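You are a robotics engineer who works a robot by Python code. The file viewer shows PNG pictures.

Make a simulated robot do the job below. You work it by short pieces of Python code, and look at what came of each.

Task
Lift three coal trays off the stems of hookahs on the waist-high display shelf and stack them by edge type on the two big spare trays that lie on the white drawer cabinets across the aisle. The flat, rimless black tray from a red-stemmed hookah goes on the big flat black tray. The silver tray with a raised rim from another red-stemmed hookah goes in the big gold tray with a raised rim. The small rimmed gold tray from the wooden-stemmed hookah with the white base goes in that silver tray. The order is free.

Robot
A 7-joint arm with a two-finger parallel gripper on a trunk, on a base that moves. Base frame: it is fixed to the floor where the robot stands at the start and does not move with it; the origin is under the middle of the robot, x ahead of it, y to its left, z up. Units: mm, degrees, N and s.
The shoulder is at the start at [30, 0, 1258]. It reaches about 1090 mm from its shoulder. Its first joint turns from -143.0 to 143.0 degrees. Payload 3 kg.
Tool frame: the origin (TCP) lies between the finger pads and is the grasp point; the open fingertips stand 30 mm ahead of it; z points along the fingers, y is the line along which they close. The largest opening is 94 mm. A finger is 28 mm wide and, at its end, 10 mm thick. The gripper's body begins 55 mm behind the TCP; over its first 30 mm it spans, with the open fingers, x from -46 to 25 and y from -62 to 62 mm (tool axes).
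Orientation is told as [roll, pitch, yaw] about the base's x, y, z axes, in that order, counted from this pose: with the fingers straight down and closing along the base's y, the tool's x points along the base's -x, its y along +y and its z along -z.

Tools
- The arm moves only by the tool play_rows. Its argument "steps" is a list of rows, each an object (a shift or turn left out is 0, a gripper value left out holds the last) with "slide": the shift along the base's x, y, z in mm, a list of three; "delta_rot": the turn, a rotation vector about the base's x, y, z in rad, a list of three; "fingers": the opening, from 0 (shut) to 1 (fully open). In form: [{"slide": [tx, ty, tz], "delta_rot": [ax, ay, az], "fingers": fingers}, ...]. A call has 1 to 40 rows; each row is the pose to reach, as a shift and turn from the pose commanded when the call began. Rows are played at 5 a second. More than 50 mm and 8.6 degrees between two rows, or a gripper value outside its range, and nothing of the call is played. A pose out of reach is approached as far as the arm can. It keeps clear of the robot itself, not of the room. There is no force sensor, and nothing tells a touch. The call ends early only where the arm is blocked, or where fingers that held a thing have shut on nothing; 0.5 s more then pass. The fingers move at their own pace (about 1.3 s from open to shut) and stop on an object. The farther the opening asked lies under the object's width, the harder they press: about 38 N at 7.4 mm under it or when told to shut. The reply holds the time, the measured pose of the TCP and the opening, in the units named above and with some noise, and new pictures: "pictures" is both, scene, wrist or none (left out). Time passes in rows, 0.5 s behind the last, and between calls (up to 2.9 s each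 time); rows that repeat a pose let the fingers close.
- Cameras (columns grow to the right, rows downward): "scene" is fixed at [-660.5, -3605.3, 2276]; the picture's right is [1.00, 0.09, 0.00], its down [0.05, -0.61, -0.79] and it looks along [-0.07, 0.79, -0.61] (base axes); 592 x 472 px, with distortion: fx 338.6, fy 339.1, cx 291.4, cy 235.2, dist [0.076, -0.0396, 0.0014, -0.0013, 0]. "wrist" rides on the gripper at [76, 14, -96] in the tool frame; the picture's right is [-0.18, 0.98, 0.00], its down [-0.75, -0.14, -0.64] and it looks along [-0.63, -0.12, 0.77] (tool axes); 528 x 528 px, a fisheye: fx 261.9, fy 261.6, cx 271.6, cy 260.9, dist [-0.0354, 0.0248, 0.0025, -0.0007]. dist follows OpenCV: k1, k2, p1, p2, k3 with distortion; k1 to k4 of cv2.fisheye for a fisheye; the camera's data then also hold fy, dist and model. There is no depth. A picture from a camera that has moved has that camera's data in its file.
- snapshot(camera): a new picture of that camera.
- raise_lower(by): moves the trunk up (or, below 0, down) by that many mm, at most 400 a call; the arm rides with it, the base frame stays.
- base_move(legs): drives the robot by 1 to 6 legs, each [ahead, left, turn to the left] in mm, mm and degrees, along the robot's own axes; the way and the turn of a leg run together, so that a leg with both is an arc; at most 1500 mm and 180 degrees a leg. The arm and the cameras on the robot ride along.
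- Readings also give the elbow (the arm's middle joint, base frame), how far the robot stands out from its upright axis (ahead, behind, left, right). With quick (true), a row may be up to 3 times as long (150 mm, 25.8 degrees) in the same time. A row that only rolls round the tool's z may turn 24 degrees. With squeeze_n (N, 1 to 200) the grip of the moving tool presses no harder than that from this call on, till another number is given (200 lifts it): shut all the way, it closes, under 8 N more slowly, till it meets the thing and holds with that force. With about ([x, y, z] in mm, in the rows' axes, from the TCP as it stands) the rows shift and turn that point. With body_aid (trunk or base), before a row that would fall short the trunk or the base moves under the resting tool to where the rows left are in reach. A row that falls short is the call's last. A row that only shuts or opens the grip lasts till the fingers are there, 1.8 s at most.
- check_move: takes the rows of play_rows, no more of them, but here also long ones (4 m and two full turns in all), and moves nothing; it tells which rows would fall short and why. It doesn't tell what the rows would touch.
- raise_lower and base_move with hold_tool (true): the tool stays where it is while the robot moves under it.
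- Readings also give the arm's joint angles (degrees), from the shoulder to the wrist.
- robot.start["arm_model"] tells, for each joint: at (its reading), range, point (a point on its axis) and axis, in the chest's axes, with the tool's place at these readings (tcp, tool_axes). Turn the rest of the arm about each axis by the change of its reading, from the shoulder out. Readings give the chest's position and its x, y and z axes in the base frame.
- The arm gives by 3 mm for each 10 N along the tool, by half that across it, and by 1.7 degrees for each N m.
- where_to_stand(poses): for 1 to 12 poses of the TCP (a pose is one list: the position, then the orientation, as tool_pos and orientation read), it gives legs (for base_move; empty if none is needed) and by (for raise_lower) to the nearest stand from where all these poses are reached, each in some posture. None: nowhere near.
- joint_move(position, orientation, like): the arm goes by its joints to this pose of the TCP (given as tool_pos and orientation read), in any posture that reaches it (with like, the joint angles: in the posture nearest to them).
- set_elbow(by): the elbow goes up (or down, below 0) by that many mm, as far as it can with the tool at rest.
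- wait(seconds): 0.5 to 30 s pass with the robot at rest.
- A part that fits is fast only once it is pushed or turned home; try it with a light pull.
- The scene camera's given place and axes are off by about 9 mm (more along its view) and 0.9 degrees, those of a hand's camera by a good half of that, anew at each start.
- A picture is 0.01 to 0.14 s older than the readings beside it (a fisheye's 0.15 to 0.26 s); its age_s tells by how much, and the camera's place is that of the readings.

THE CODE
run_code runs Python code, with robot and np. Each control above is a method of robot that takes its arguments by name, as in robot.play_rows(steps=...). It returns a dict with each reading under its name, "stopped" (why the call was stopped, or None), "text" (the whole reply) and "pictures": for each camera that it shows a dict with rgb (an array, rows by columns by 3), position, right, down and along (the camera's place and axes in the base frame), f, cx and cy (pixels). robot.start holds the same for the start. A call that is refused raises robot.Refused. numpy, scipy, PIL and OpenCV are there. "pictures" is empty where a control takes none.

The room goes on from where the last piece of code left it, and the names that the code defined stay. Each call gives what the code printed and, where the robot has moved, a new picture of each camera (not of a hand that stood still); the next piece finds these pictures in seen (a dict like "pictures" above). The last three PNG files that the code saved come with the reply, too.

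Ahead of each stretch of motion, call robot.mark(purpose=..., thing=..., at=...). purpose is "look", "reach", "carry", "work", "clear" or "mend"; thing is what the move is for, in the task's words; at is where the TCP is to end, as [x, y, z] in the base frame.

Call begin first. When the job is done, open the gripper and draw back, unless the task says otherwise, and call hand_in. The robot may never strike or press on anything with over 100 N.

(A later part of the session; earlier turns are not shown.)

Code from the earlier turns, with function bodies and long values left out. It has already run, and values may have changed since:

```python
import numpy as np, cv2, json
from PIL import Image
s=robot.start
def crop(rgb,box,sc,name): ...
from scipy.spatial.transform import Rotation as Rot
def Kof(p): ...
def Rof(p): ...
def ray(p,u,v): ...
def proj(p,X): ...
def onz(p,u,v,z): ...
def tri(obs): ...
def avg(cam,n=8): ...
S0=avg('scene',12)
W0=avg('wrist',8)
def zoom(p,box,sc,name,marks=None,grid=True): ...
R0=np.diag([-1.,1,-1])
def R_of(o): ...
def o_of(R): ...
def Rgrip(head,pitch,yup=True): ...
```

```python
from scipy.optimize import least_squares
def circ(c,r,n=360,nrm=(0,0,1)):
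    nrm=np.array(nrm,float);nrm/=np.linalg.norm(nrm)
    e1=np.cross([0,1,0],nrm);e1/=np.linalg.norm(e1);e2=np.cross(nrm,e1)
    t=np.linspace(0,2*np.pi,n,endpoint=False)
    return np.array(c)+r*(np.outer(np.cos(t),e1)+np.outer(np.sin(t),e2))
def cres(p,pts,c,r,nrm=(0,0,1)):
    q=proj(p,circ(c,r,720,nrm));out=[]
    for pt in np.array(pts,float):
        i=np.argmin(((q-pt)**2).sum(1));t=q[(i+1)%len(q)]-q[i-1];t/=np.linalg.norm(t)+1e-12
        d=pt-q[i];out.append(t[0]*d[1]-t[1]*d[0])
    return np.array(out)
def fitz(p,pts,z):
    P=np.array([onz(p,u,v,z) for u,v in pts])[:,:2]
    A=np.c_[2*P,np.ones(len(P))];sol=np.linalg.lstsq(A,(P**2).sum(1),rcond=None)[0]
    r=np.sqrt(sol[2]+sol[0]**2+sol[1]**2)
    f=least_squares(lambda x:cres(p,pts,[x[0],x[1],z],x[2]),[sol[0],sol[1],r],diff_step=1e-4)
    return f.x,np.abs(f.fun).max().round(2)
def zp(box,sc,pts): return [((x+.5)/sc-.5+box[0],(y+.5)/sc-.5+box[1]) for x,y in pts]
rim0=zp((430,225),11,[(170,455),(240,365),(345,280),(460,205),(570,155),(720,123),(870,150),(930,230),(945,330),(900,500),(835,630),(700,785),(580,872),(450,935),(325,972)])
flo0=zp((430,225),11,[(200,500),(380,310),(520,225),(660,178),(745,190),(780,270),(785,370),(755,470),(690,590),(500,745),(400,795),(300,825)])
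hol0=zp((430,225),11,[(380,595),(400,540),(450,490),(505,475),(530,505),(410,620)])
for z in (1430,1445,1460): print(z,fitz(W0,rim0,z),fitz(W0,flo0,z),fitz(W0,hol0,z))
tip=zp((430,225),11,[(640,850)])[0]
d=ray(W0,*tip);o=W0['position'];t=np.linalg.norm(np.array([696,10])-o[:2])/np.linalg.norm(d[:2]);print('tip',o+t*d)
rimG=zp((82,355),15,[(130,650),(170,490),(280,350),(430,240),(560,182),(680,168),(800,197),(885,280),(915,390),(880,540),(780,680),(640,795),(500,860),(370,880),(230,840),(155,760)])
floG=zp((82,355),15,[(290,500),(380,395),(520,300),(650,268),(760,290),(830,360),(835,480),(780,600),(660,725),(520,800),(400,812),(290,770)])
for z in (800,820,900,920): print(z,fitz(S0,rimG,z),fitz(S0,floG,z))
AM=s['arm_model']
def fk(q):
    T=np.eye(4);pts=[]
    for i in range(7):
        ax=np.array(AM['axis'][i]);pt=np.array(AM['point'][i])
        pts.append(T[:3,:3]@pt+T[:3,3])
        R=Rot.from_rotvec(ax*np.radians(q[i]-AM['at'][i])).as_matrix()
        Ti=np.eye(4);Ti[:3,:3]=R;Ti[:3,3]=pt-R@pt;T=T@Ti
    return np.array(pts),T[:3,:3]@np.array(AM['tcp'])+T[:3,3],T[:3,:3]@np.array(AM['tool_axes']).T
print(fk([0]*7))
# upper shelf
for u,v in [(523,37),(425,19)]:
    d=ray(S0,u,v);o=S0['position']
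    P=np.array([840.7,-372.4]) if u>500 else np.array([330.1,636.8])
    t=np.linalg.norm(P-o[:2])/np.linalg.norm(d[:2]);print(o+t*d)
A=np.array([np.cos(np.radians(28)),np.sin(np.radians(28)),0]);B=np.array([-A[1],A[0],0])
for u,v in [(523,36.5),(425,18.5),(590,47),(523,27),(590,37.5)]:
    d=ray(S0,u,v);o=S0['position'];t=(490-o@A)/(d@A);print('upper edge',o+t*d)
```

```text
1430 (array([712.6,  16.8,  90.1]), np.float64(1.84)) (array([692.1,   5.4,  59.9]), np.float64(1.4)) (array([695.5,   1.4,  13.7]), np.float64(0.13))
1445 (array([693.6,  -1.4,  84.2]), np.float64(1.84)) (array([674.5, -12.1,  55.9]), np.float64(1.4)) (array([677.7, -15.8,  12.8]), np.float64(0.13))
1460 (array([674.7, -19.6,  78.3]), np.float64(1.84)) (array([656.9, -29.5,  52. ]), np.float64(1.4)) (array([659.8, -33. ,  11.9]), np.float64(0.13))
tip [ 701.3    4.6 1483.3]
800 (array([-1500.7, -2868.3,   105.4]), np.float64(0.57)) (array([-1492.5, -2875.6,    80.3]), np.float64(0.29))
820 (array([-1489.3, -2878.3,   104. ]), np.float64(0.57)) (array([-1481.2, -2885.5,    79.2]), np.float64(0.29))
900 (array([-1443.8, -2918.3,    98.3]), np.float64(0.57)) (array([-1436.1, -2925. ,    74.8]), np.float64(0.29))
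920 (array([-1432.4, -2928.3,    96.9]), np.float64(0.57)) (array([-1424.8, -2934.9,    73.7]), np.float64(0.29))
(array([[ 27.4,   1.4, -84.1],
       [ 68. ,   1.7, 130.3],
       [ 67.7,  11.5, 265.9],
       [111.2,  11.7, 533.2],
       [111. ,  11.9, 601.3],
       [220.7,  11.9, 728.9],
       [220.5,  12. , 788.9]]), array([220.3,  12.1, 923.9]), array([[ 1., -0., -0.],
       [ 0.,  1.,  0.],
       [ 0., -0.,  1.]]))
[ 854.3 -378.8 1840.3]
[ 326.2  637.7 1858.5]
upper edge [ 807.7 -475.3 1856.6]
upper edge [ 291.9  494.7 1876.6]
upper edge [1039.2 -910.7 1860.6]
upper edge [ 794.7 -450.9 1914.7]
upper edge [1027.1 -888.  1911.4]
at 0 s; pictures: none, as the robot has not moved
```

```python
from scipy.spatial.transform import Slerp
LO=np.array(AM['range'])[:,0];HI=np.array(AM['range'])[:,1]
def ik(pos,R,st,q0=None,dz=0):
    C=np.array(st['chest axes']).T;c=np.array(st['chest position'])+[0,0,dz]
    q0=np.array(st['joint angles'] if q0 is None else q0,float)
    w=np.array([1,3,2,4,1,3,1])
    def f(q):
        P,t,Rt=fk(q)
        return np.r_[C@t+c-pos,300*Rot.from_matrix(C@Rt@R.T).as_rotvec(),0.01*w*(q-q0)]
    r=least_squares(f,np.clip(q0,LO+.01,HI-.01),bounds=(LO,HI))
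    P,t,Rt=fk(r.x)
    return r.x,np.linalg.norm(r.fun[:6]),P@C.T+c
cur=dict(pos=np.array(s['tool_pos']),R=R_of(s['orientation']),st=s)
def path(way,step=35,rstep=6.5,ease=True,p0=None,R0_=None):
    # way: list of (pos,R,fingers or None) ; returns list of poses, smooth timing
    p=cur['pos'] if p0 is None else p0;R=cur['R'] if R0_ is None else R0_
    P=[np.array(p,float)];Rs=[R];F=[None];L=[0]
    for w in way:
        q=np.array(w[0],float);Q=Rs[-1] if w[1] is None else w[1]
        l=max(np.linalg.norm(q-P[-1])/step,np.degrees(Rot.from_matrix(Q@Rs[-1].T).magnitude())/rstep,1e-3)
        P.append(q);Rs.append(Q);F.append(w[2] if len(w)>2 else None);L.append(L[-1]+l)
    n=int(np.ceil(L[-1]+(1.4 if ease else 0)));n=max(n,1)
    wts=np.ones(n)
    if ease and n>=4: wts[0]=wts[-1]=.5;wts[1]=wts[-2]=.85
    ts=np.cumsum(wts)/wts.sum()*L[-1];ts[-1]=L[-1]
    sl=Slerp(L,Rot.from_matrix(Rs));P=np.array(P);out=[]
    for t in ts:
        k=min(max(np.searchsorted(L,t),1),len(L)-1)
        out.append((np.array([np.interp(t,L,P[:,i]) for i in range(3)]),sl(t).as_matrix(),F[k]))
    return out
def rows(ps):
    out=[]
    for p,R,f in ps:
        r=dict(slide=[float(x) for x in p-cur['pos']],delta_rot=[float(x) for x in Rot.from_matrix(R@cur['R'].T).as_rotvec()])
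        if f is not None:r['fingers']=float(f)
        out.append(r)
    return out
def show(r):
    print({k:r.get(k) for k in ['stopped','time_s','tool_pos','orientation','width','joint angles','elbow','robot x, y, heading','trunk travel left (down, up)','stands out']})
def sync(r):
    cur['pos']=np.array(r['tool_pos']);cur['R']=R_of(r['orientation']);cur['st']=r
def play(ps,**kw):
    r=robot.play_rows(steps=rows(ps),**kw);show(r);cur['st']=r
    e=np.array(r['tool_pos'])-ps[-1][0];er=np.degrees(Rot.from_matrix(R_of(r['orientation'])@ps[-1][1].T).as_rotvec())
    print('err',e,er)
    if r['stopped'] or np.linalg.norm(e)>8: print(r['text']);sync(r)
    else: cur['pos']=ps[-1][0];cur['R']=ps[-1][1]
    return r
def sim(ps,st=None,dz=0,every=2):
    st=st or cur['st'];q=None
    for i,(p,R,f) in enumerate(ps):
        q,e,P=ik(p,R,st,q,dz)
        if i%every==0 or i==len(ps)-1: print(i,p,q,round(e,1),'elbow',P[3],'wrist',P[5])
ps=path([([525,5,1492],Rgrip(0,32),0.45)])
sim(ps)
print(robot.check_move(steps=rows(ps))['text'])
ps2=path([([525,5,1492],Rgrip(0,32),0.45),([605,5,1445],None),([605,5,1530],None),([450,5,1530],None)])
print(robot.check_move(steps=rows(ps2))['text'])
```

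```text
0 [ 501.1 -265.3 1561.7] [ 45.9  11.8  -7.9   6.6  16.5  38.7 -26.8] 0.0 elbow [ 300.7 -161.1 1767.4] wrist [ 496.5 -270.1 1756.6]
2 [ 503.9 -234.4 1553.8] [ 45.   10.6  -7.2   9.4  21.9  35.4 -18.8] 0.0 elbow [ 286.2 -148.3 1784.7] wrist [ 480.3 -254.  1746.4]
4 [ 506.8 -201.  1545.2] [ 44.    9.4  -6.6  12.6  27.5  31.5 -12. ] 0.0 elbow [ 271.4 -134.  1800.4] wrist [ 460.9 -232.6 1732.1]
6 [ 509.8 -167.7 1536.6] [42.7  8.4 -6.1 15.8 33.2 27.2 -7.2] 0.0 elbow [ 258.3 -120.3 1813. ] wrist [ 440.6 -206.7 1714.7]
8 [ 512.7 -134.3 1528. ] [40.6  7.7 -5.2 19.2 39.6 22.5 -5. ] 0.0 elbow [ 247.9 -109.9 1822.1] wrist [ 420.3 -175.8 1694.6]
10 [ 515.6 -100.9 1519.3] [36.5  7.5 -2.8 22.8 47.1 16.8 -6.8] 0.0 elbow [ 240.7 -111.4 1826.5] wrist [ 401.2 -139.9 1672.4]
12 [ 518.6  -67.6 1510.7] [23.   8.5  7.9 26.  46.7  8.  -9.4] 0.0 elbow [ 236.4 -155.3 1807.6] wrist [ 384.4  -99.  1648.7]
14 [ 521.5  -34.2 1502.1] [ 5.9  8.7 19.1 26.7 33.5 -0.   3.8] 0.0 elbow [ 246.2 -178.4 1762.9] wrist [ 370.7  -53.6 1624.2]
16 [ 524.3   -3.3 1494.2] [-6.2  8.9 24.5 27.  25.1 -6.1 17.8] 0.0 elbow [ 269.6 -166.6 1730.6] wrist [ 361.5   -7.9 1601.4]
17 [ 525.    5. 1492.] [-9.2  9.  25.5 27.1 23.6 -7.6 21.4] 0.0 elbow [ 277.4 -160.1 1723. ] wrist [ 359.6    4.9 1595.3]
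every row is in reach
every row is in reach
at 0 s; pictures: scene, wrist
```

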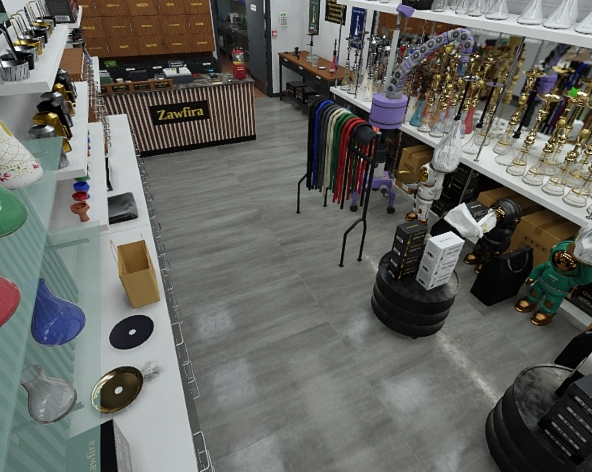

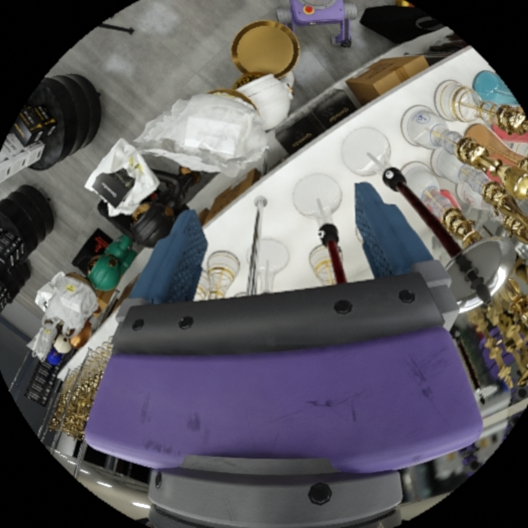

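```python
ps=path([([525,5,1492],Rgrip(0,32,False),0.45)])
sim(ps)
print(robot.check_move(steps=rows(ps))['text'])
m=[]
for b in [(631.1,299.6),(534.9,465.1),(469.4,627.6),(435.2,730.6)]:
    m+=list(proj(S0,[[b[0],b[1],z] for z in range(800,1801,100)]))
zoom(S0,(390,30,500,140),10,'a.png',m)
print(onz(W0,421,125,820),onz(W0,451,99,820),onz(W0,487,86,820))
```

```text
0 [ 501.1 -265.3 1561.7] [ 46.2  11.4  -8.8   6.9  15.6  38.  -31.6] 0.0 elbow [ 301.  -151.9 1770.2] wrist [ 496.5 -261.1 1756.6]
2 [ 503.9 -234.4 1553.8] [ 45.1   9.3 -10.7  10.5  18.2  32.9 -40.4] 0.0 elbow [ 289.  -107.7 1792. ] wrist [ 480.4 -215.4 1746.4]
4 [ 506.8 -201.  1545.2] [ 42.4   7.5 -11.9  13.8  20.8  27.8 -50.2] 0.0 elbow [ 277.1  -65.6 1806.9] wrist [ 461.  -169.9 1732.2]
6 [ 509.8 -167.7 1536.6] [ 38.4   6.3 -12.3  16.7  23.2  22.8 -60.5] 0.0 elbow [ 265.9  -32.1 1816.6] wrist [ 440.7 -129.1 1714.8]
8 [ 512.7 -134.3 1528. ] [ 33.2   5.7 -11.6  19.4  25.   17.7 -71.3] 0.0 elbow [ 256.6  -10.7 1823.9] wrist [ 420.4  -93.1 1694.7]
10 [ 515.6 -100.9 1519.3] [ 26.3   5.9  -9.   21.9  25.1  12.2 -82.5] 0.0 elbow [ 252.    -6.  1830.2] wrist [ 401.3  -62.2 1672.5]
12 [ 518.6  -67.6 1510.7] [ 17.3   6.8  -4.5  24.   20.5   6.4 -91.1] 0.0 elbow [ 256.5  -16.4 1831.9] wrist [ 384.5  -36.3 1648.8]
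14 [ 521.5  -34.2 1502.1] [  8.1   7.8  -0.1  25.4  11.9   1.2 -94.9] 0.0 elbow [ 270.6  -22.8 1824.8] wrist [ 370.7  -14.9 1624.2]
16 [ 524.3   -3.3 1494.2] [  1.5   8.8   2.   26.4   3.8  -2.9 -96.2] 0.0 elbow [ 289.2  -15.5 1813.1] wrist [ 361.5    1.2 1601.4]
17 [ 525.    5. 1492.] [ -0.    9.1   2.3  26.7   1.8  -4.  -96.5] 0.0 elbow [ 294.8  -11.6 1809.4] wrist [ 359.6    5.1 1595.3]
every row is in reach
[608.6 228.7 820. ] [506.8 358.7 820. ] [439.9 536.1 820. ]
at 0 s; pictures: scene, wrist, a.png
```

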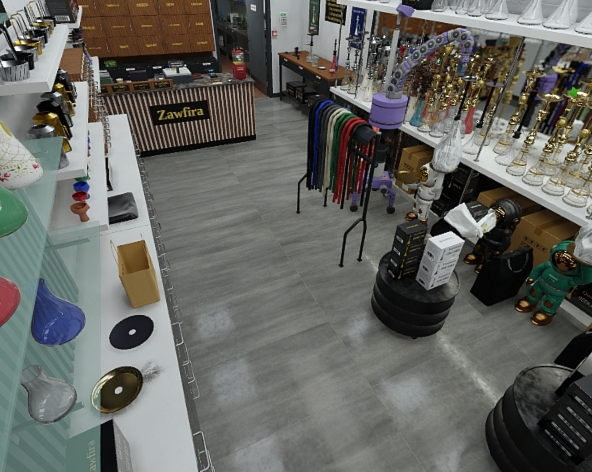

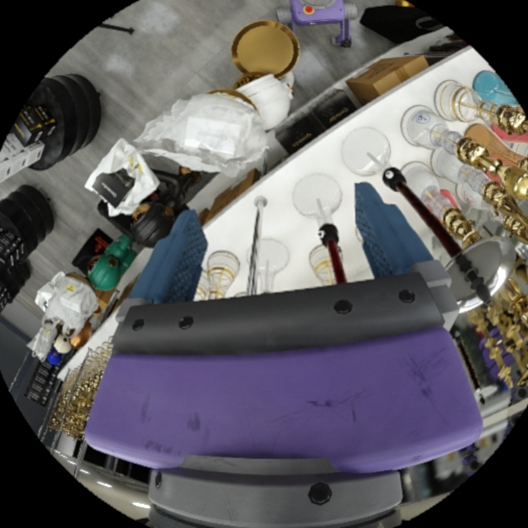

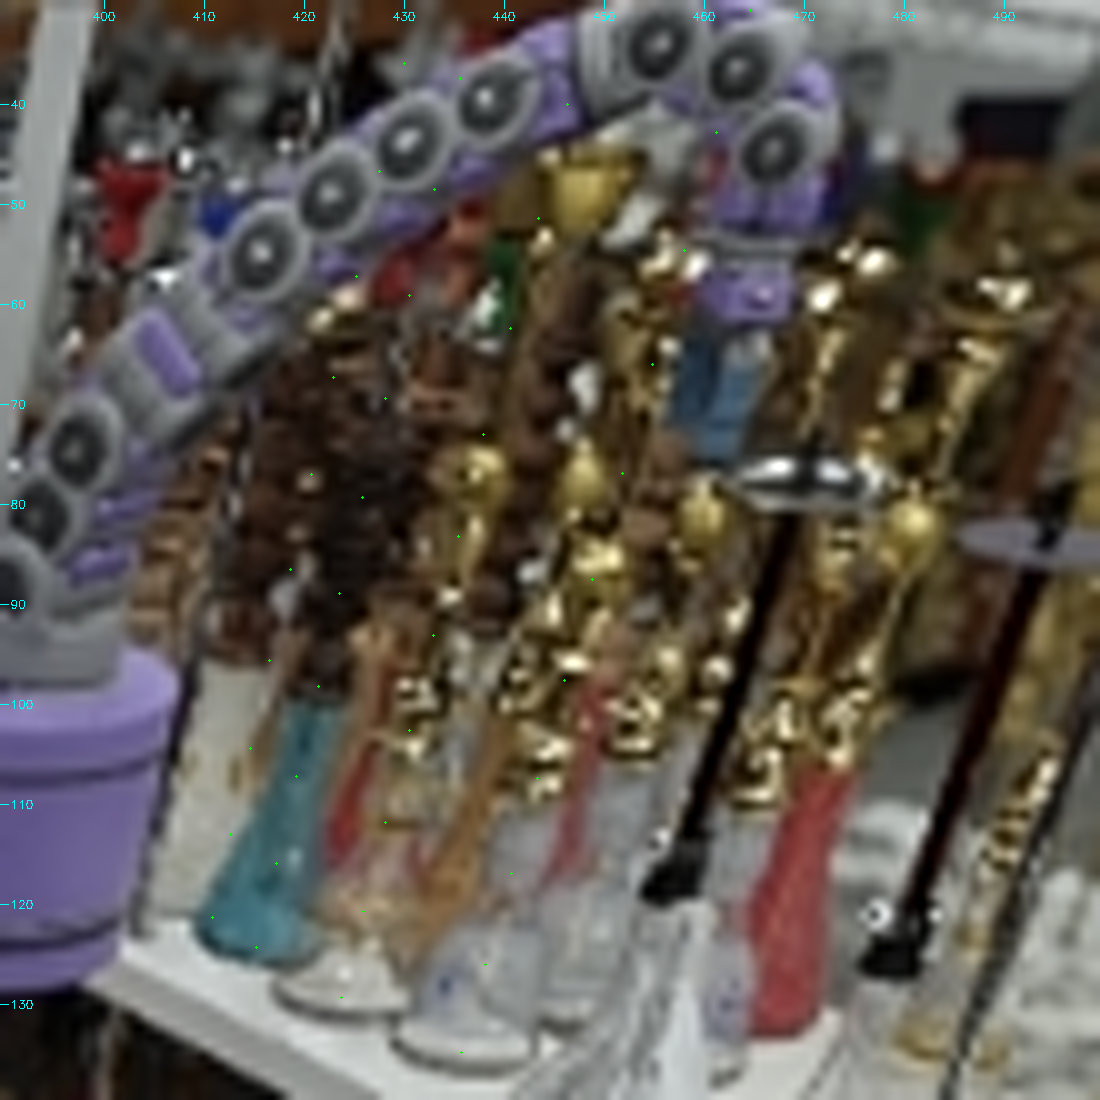

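```python
robot.mark(purpose='reach',thing='silver tray with a raised rim',at=[605,5,1445])
ps=path([([525,5,1495],Rgrip(0,34,False),0.5)])
r=play(ps)
W1=avg('wrist',6);S1=avg('scene',6)
zoom(W1,(0,0,528,528),2,'a.png')
```

```text
{'stopped': None, 'time_s': 4.8, 'tool_pos': [523.4, 8.1, 1495.5], 'orientation': [-55.9, 0.0, 89.6], 'width': 47.2, 'joint angles': [-1.7, -2.6, -0.9, 34.3, 4.1, -1.8, -91.5], 'elbow': [150.7, 11.2, 1770.1], 'robot x, y, heading': [2.1, -0.7, -0.1], 'trunk travel left (down, up)': [-350.0, 40.0], 'stands out': [567.0, 294.0, 271.0, 265.0]}
err [-1.6  3.1  0.5] [ 0.   0.1 -0.4]
at 5 s; pictures: scene, wrist, a.png
```

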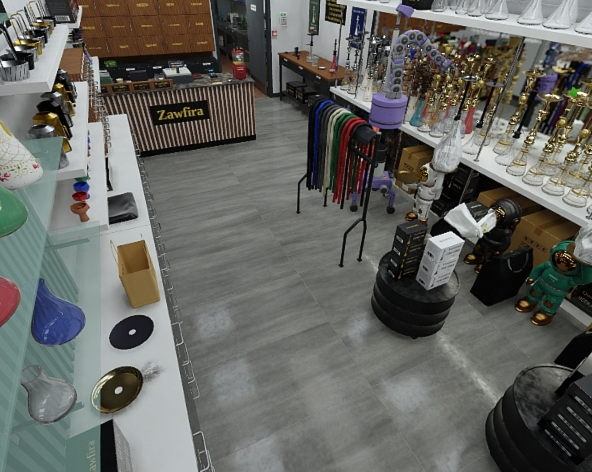

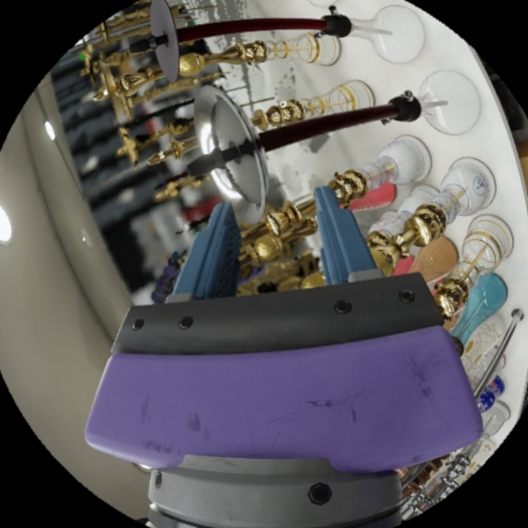

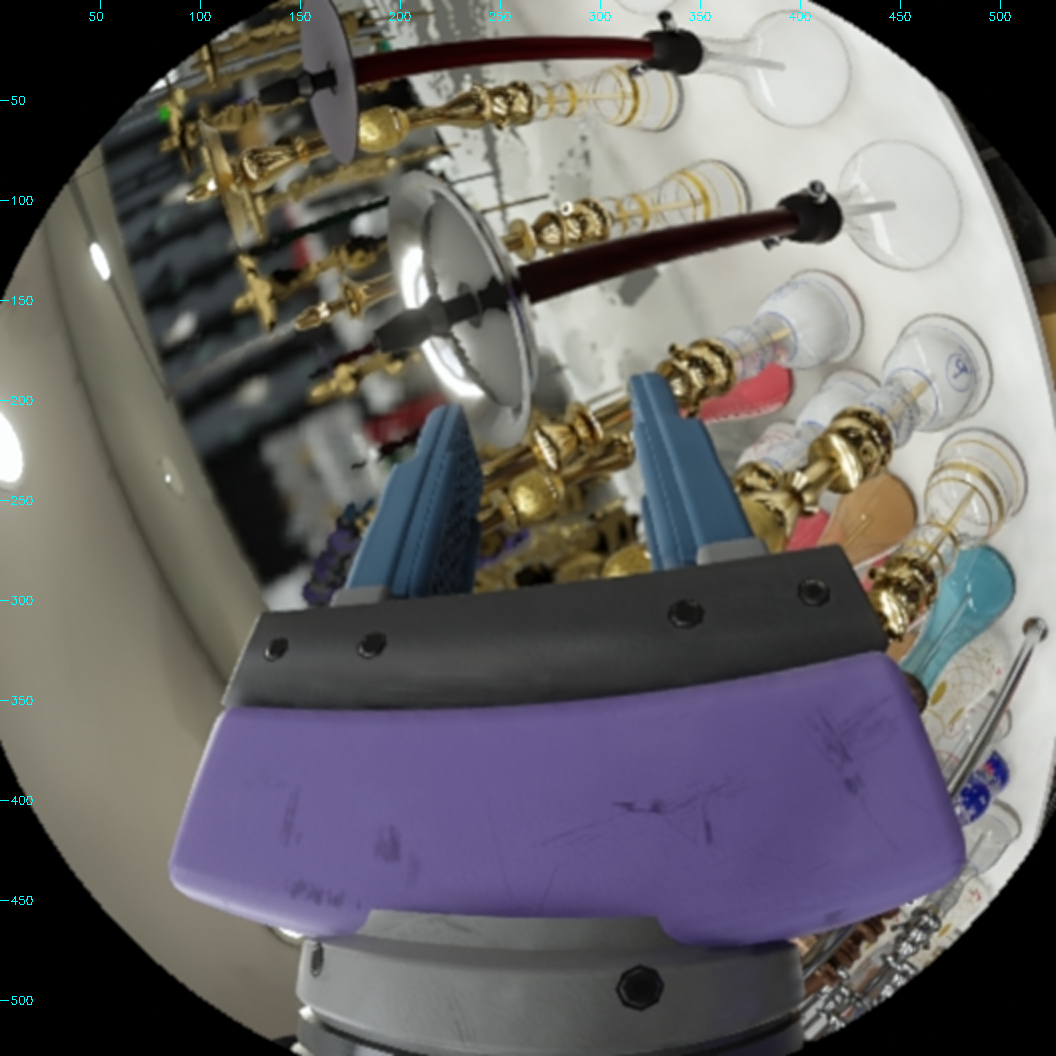

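```python
print(r['text'])
print(W1['position'])
zoom(W1,(175,75,285,235),8,'a.png')
zoom(W1,(180,170,380,310),6,'b.png')
zoom(W0,(140,165,440,310),4,'c.png')
```

```text
time_s: 4.8
tool_pos: [523.4, 8.1, 1495.5]
orientation: [-55.9, 0.0, 89.6]
width: 47.2
joint angles: [-1.7, -2.6, -0.9, 34.3, 4.1, -1.8, -91.5]
elbow: [150.7, 11.2, 1770.1]
joints allow a turn about the tool's z of: [360.0, -150.0]
trunk travel left (down, up): [-350.0, 40.0]
robot x, y, heading: [2.1, -0.7, -0.1]
stands out: [567.0, 294.0, 271.0, 265.0]
chest position: [2.2, -0.0, 1342.0]
chest axes: [[1.0, 0.0, -0.0011], [0.0, 1.0, -0.0006], [0.0011, 0.0006, 1.0]]
[ 435.   -67.7 1537.2]
at 5 s; pictures: a.png, b.png, c.png
```

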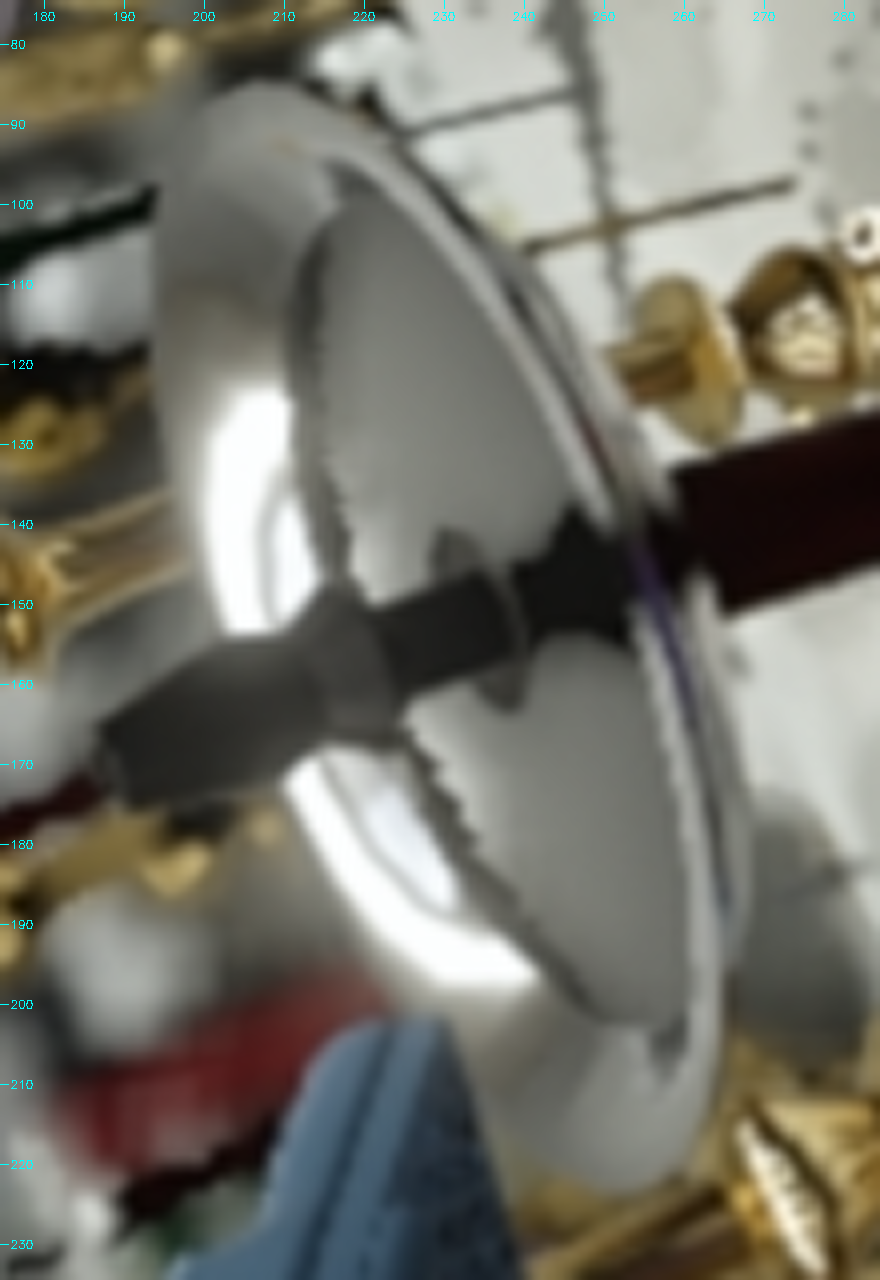

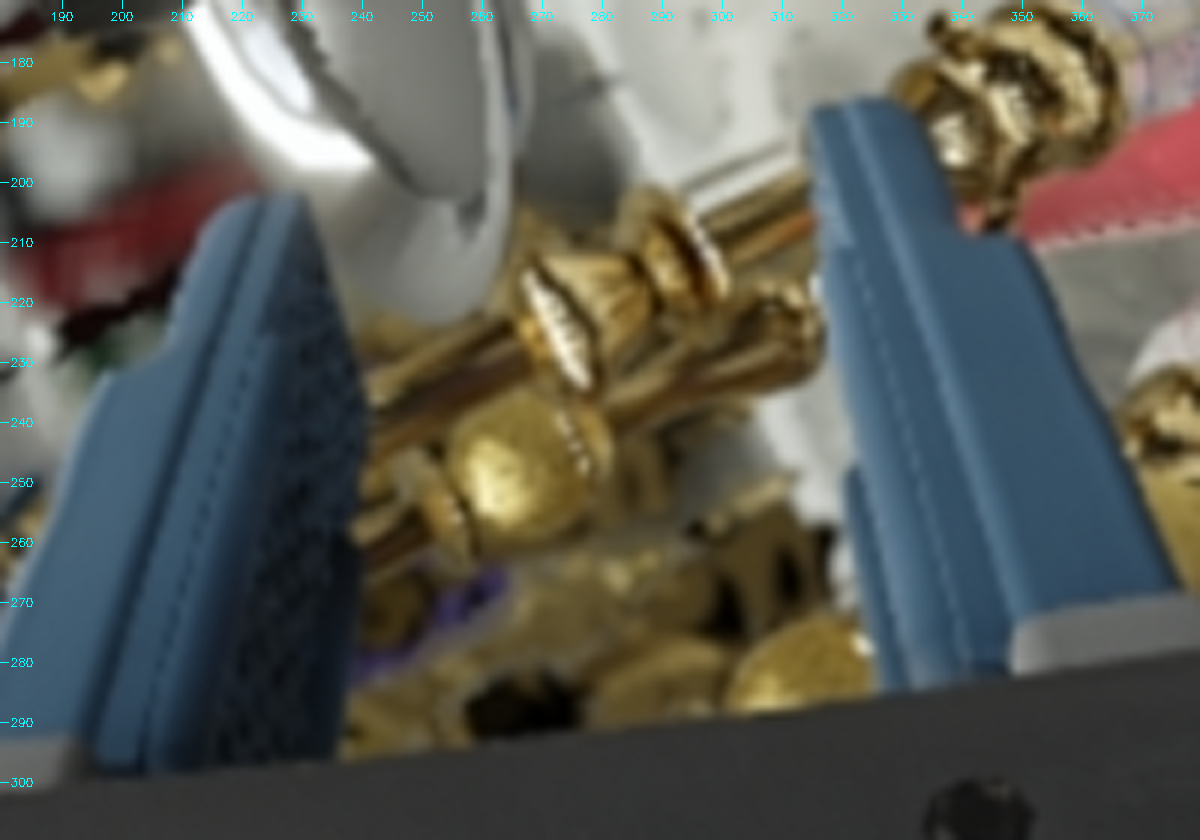

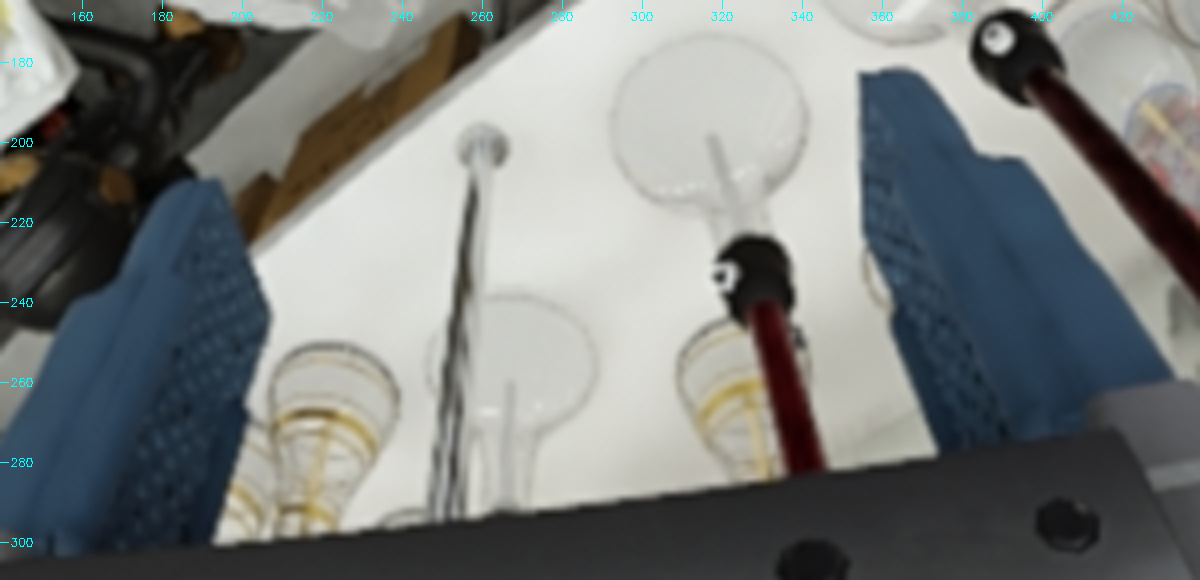

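```python
def toolcam(p,st):
    R=R_of(st['orientation']);return R.T@(p['position']-np.array(st['tool_pos'])),Rof(p)@R
print(toolcam(W0,s)[0],toolcam(W1,r)[0])
with np.printoptions(precision=4): print(toolcam(W0,s)[1],toolcam(W1,r)[1])
CP=(toolcam(W0,s)[0]+toolcam(W1,r)[0])/2;CR=Rot.from_matrix((toolcam(W0,s)[1]+toolcam(W1,r)[1])/2).as_matrix()
TC=dict(W1);TC.update(position=CP,right=CR[0],down=CR[1],along=CR[2])
for w in (93.9,47.2):
    print(w,proj(TC,[[14,-w/2,30],[-14,-w/2,30],[14,w/2,30],[-14,w/2,30]]))
f0=zp((140,165),4,[(220,179),(271,318),(860,72),(863,228)]);f1=zp((180,170),6,[(305,192),(370,400),(810,103),(822,315)])
print(np.array(f0),np.array(f1))
b=(175,75)
rim1=zp(b,8,[(152,250),(165,150),(205,100),(260,80),(340,105),(400,145),(460,215),(600,450),(670,620),(722,850),(724,1000),(710,1110),(675,1175),(630,1195),(560,1175),(490,1125),(390,990),(335,895),(285,790),(218,625),(165,420)])
flo1=zp(b,8,[(335,225),(320,300),(322,420),(352,560),(410,720),(470,850),(540,950),(600,1015),(650,1025)])
hol1=zp(b,8,[(432,550),(450,530),(485,560),(515,620),(527,680),(510,712),(480,690)])
tip1=zp(b,8,[(117,765)])[0]
print('tip',tri([(W0,*tip),(W1,*tip1)]))
def f(x):
    n=[x[4],x[5],1]
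    return np.r_[cres(W0,rim0,x[:3],x[3],n),cres(W1,rim1,x[:3],x[3],n)]
o=least_squares(f,[696,5,1442,86,0.001,0.001],x_scale=[1,1,1,1,.01,.01]);print(o.x[:4],np.degrees(o.x[4:]),o.fun)
def f(x):
    n=[x[4],x[5],1]
    return np.r_[cres(W0,flo0,x[:3],x[3],n),cres(W1,flo1,x[:3],x[3],n)]
o=least_squares(f,[696,5,1425,60,0.001,0.001],x_scale=[1,1,1,1,.01,.01]);print(o.x[:4],np.degrees(o.x[4:]),o.fun)
o=least_squares(lambda x:np.r_[cres(W0,hol0,x[:3],x[3]),cres(W1,hol1,x[:3],x[3])],[696,5,1425,14]);print(o.x,o.fun)
zoom(W1,(300,0,528,300),4,'a.png')
```

```text
[ 76.3  13.3 -94.7] [ 76.4  14.7 -96.1]
[[-0.183   0.9831  0.0013]
 [-0.7535 -0.1395 -0.6424]
 [-0.6315 -0.1184  0.7663]] [[-0.1825  0.9832 -0.0006]
 [-0.7534 -0.1402 -0.6425]
 [-0.6319 -0.1168  0.7663]]
93.9 [[186.9 217.2]
 [202.6 254.6]
 [353.3 189.8]
 [353.9 232.2]]
47.2 [[225.1 209.3]
 [237.9 249. ]
 [311.  195. ]
 [315.8 237.4]]
[[194.6 209.4]
 [207.4 244.1]
 [354.6 182.6]
 [355.4 221.6]] [[230.4 201.6]
 [241.2 236.2]
 [314.6 186.8]
 [316.6 222.1]]
tip (array([ 701.1,    3.2, 1481. ]), [2.7, 2.7])
[ 697.7    1.8 1439.7   83.1] [ 1.  -0.5] [-0.2  0.9  0.6  0.4  0.2  0.   1.4  1.7  1.8  1.9  2.8  3.   2.4  1.5
  0.5  0.1  1.   0.1 -0.7 -0.9 -0.3 -0.4  0.1  0.9  0.7 -0.5 -0.7 -1.3
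 -1.9 -1.8 -1.1 -1.6 -1.7 -1.8 -1.2 -0.6]
[ 718.5   18.3 1411.7   75.2] [5.3 4.8] [-1.6  0.  -0.   0.3  0.5 -1.   0.5  1.7  3.1  1.5  0.3 -1.3  1.3 -1.2
 -0.8 -0.1  0.5  1.2  0.5 -0.5 -4.3]
[ 697.     1.7 1426.5   13.5] [-0.6 -1.5 -1.1 -0.1  1.3  1.1 -0.2  0.9  0.4  0.3  0.4 -0.3 -1.3]
at 5 s; pictures: a.png
```

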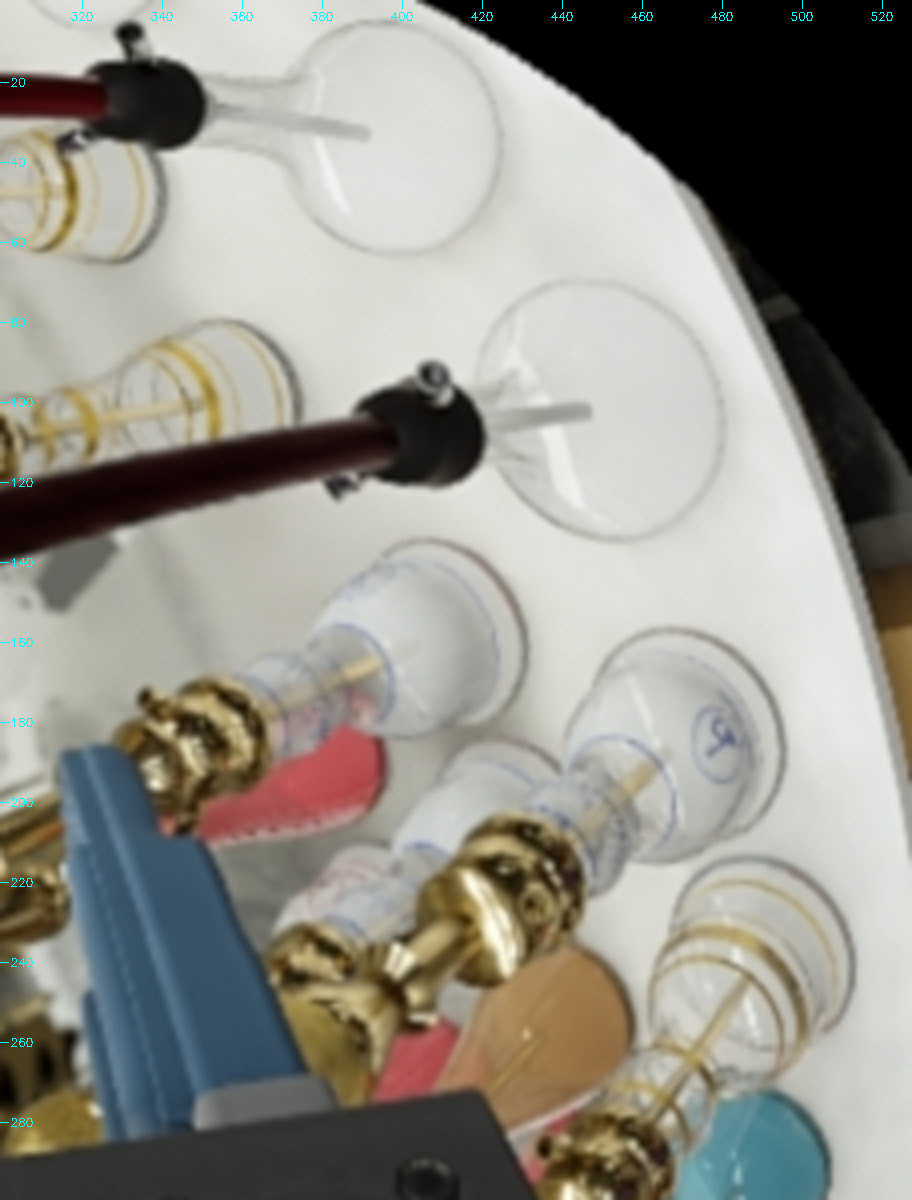

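```python
def fix(p,m=None):
    m=MNT if m is None else m
    q=dict(p);R=Rof(p);q['position']=np.array(p['position'])+R.T@m[:3]
    R2=Rot.from_rotvec(np.radians(m[3:6])).as_matrix()@R
    q['right'],q['down'],q['along']=R2;return q
def cres(p,pts,c,r,nrm=(0,0,1)):
    q=proj(p,circ(c,r,360,nrm));pts=np.array(pts,float)
    a=q;bb=np.roll(q,-1,0);t=bb-a;L2=(t**2).sum(1)+1e-12
    d=pts[:,None]-a[None];u=np.clip((d*t).sum(2)/L2,0,1);e=d-u[...,None]*t
    D=np.linalg.norm(e,axis=2);i=D.argmin(1);k=np.arange(len(pts))
    return D[k,i]*np.sign(t[i,0]*d[k,i,1]-t[i,1]*d[k,i,0])
cor=[[(W0,317.6,198.4),(W1,391.6,32.9)],[(W0,388.8,174),(W1,407.9,93.9)],[(W0,320.1,233.4),(W1,332.1,8.9)],[(W0,422.6,116.6),(W1,479.6,185.4)]]
def fingres(m,hw,zt):
    T=fix(TC,m);out=[]
    for w,ob in ((93.9,f0),(47.2,f1)):
        e=(proj(T,[[hw,-w/2,zt],[-hw,-w/2,zt],[hw,w/2,zt],[-hw,w/2,zt]])-np.array(ob))
        e[:,1]*=[.6,.3,.6,.15];out+=list(e.ravel())
    return np.r_[out,(hw-14)/1.,(zt-30)/1.5]
def f(x):
    m=x[:6];A0=fix(W0,m);A1=fix(W1,m);cx,cy,zr,R,zf,rh,zt,zd=x[8:16]
    out=[m[:3]/4,m[3:]/.4,fingres(m,x[6],x[7])]
    out+=[cres(A0,rim0,[cx,cy,zr],R),cres(A1,rim1,[cx,cy,zr],R),cres(A0,hol0,[cx,cy,zf],rh),cres(A1,hol1,[cx,cy,zf],rh)]
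    out+=[proj(A0,[cx,cy,zt])[0]-tip,proj(A1,[cx,cy,zt])[0]-tip1,proj(A0,[cx,cy,zd])[0]-(367.6,153),proj(A1,[cx,cy,zd])[0]-(447.1,102.1)]
    for c in cor:
        ob=[(fix(p,m),u,v) for p,u,v in c];X=tri(ob)[0]
        for p,u,v in ob: out.append(proj(p,X)[0]-(u,v))
    return np.concatenate(out)
o=least_squares(f,[0,0,0,0,0,0,14,30,697,2,1440,83,1426,14,1481,860]);print(o.x);print(o.fun)
print(np.sqrt(np.diag(np.linalg.inv(o.jac.T@o.jac))))
MNT=o.x[:6].copy();X=o.x
A1=fix(W1);A0=fix(W0)
mk=list(proj(A1,circ(X[8:11],X[11],90)))+list(proj(A1,circ([X[8],X[9],X[12]],X[13],30)))+list(proj(A1,circ([X[8],X[9],X[12]],X[11]*.76,90)))
zoom(W1,(175,75,285,235),8,'a.png',mk)
mk=list(proj(A0,circ(X[8:11],X[11],90)))+list(proj(A0,circ([X[8],X[9],X[12]],X[13],30)))+list(proj(A0,circ([X[8],X[9],X[12]],X[11]*.76,90)))
zoom(W0,(430,225,528,325),11,'b.png',mk)
```

```text
[  -0.5    6.3   -5.6    0.2    0.6    0.3   13.1   29.1  707.1    6.4
 1442.    86.6 1428.    14.2 1485.2  821.2]
[-0.1  1.6 -1.4  0.6  1.4  0.7 -0.8 -0.3  0.1 -0.2 -0.8  0.2 -0.7  0.
  0.4 -0.2  0.8  0.4 -1.3  0.6  1.1  0.7 -0.9 -0.6  0.6  1.5  1.   0.7
  0.2 -0.4  0.1 -0.   0.  -0.   0.8  1.   0.4 -0.6 -1.5  0.   1.   0.2
 -0.4 -0.7 -0.1 -0.5 -0.3  0.3  0.  -1.  -0.7 -0.1  0.4  0.4  0.8 -0.3
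 -0.6 -0.9 -0.7 -0.4  0.  -0.2  0.  -0.  -0.2  0.1 -0.1 -0.1 -0.3 -0.2
  0.3  0.5 -0.3  0.3 -1.1 -0.5  0.2 -0.8 -0.7 -1.   0.2 -0.1 -0.2 -0.3
  0.1 -0.1 -0.2 -0.3  0.1  0.   0.   0.  -0.   0.  -0.  -0.1  0. ]
[0.4 1.  1.  0.2 0.1 0.2 0.5 1.2 2.7 1.4 1.2 1.  1.3 0.6 1.3 8.3]
at 5 s; pictures: a.png, b.png
```

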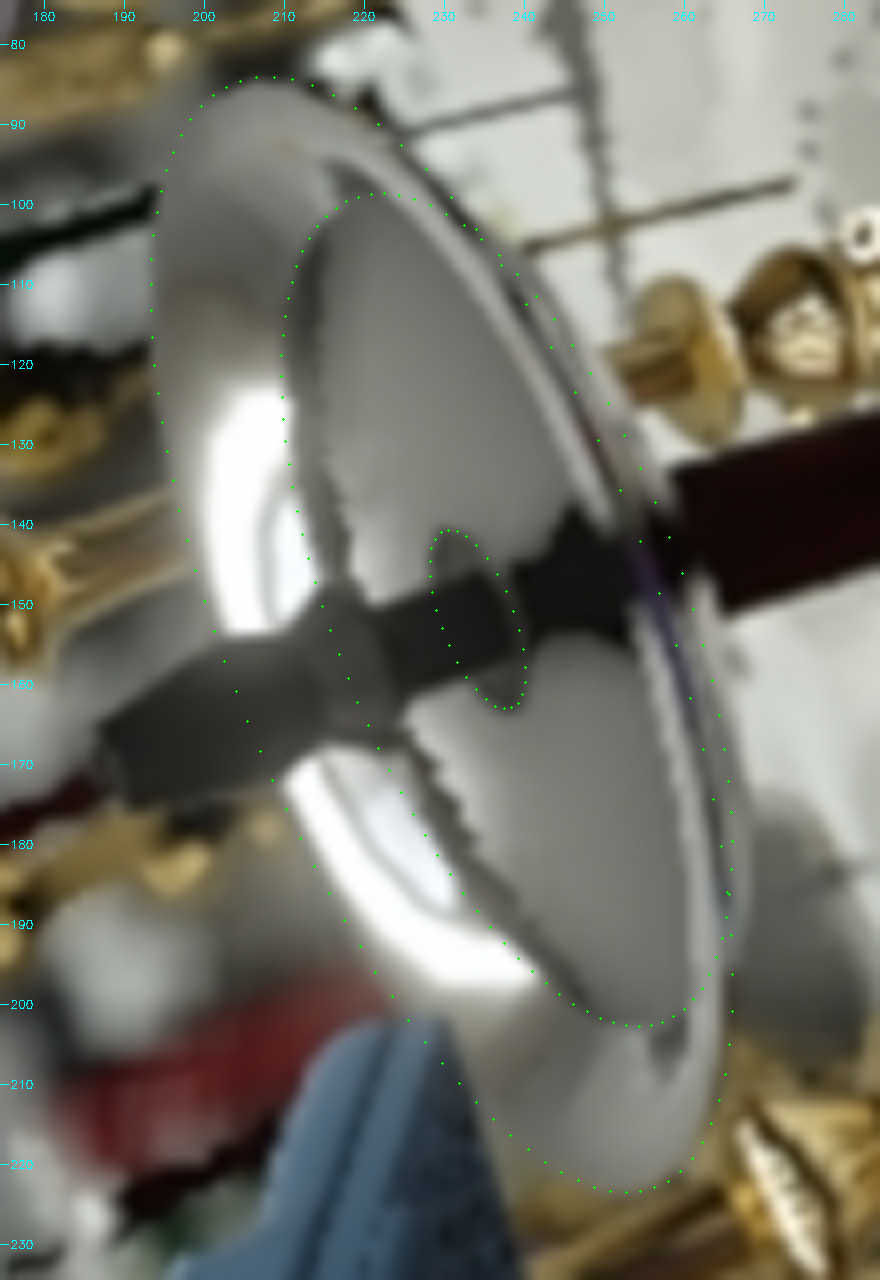

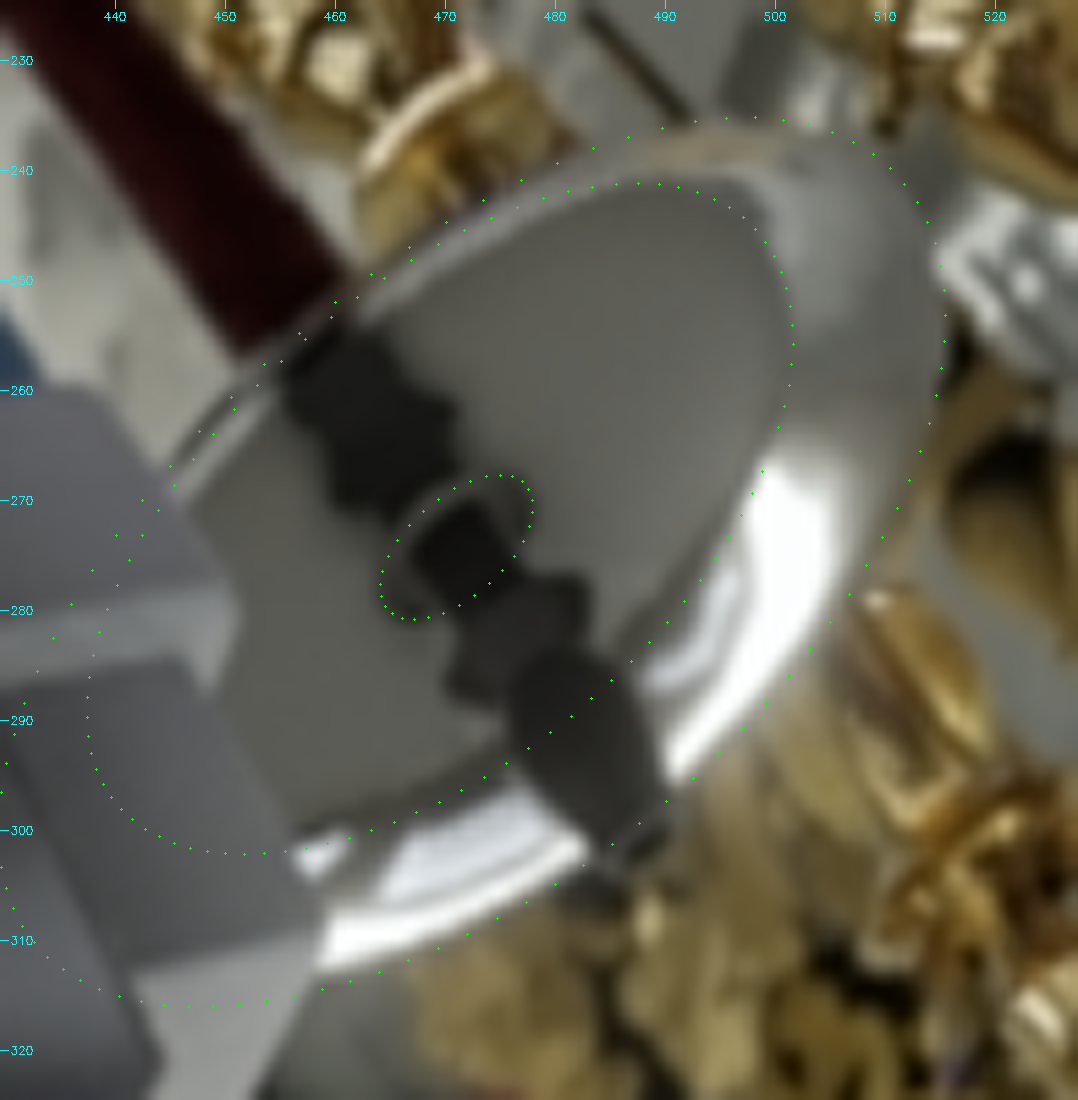

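```python
sync(r)
Rg=Rgrip(0,33,False)
G=np.array([614.5,6.4,1443.6])
robot.mark(purpose='reach',thing='silver tray with a raised rim',at=list(G))
r=play(path([(G-18*Rg[:,2],Rg,0.33)],step=22))
r2=r
W2=avg('wrist',6);A2=fix(W2)
mk=list(proj(A2,circ(X[8:11],X[11],90)))+list(proj(A2,circ([X[8],X[9],X[12]],X[13],30)))+list(proj(A2,circ([X[8],X[9],X[12]],X[11]*.76,90)))
zoom(W2,(150,60,330,290),5,'a.png',mk)
zoom(W2,(160,130,270,220),10,'b.png')
```

```text
{'stopped': None, 'time_s': 7.2, 'tool_pos': [599.0, 5.5, 1453.7], 'orientation': [-57.1, 0.0, 90.5], 'width': 31.4, 'joint angles': [-0.6, 2.3, 0.9, 32.2, 3.4, -4.4, -94.7], 'elbow': [236.6, -3.3, 1741.6], 'robot x, y, heading': [2.1, -0.7, -0.1], 'trunk travel left (down, up)': [-350.0, 40.0], 'stands out': [638.0, 293.0, 271.0, 265.0]}
err [-0.4 -0.9  0.3] [ 0.  -0.1  0.5]
at 7 s; pictures: scene, wrist, a.png, b.png
```

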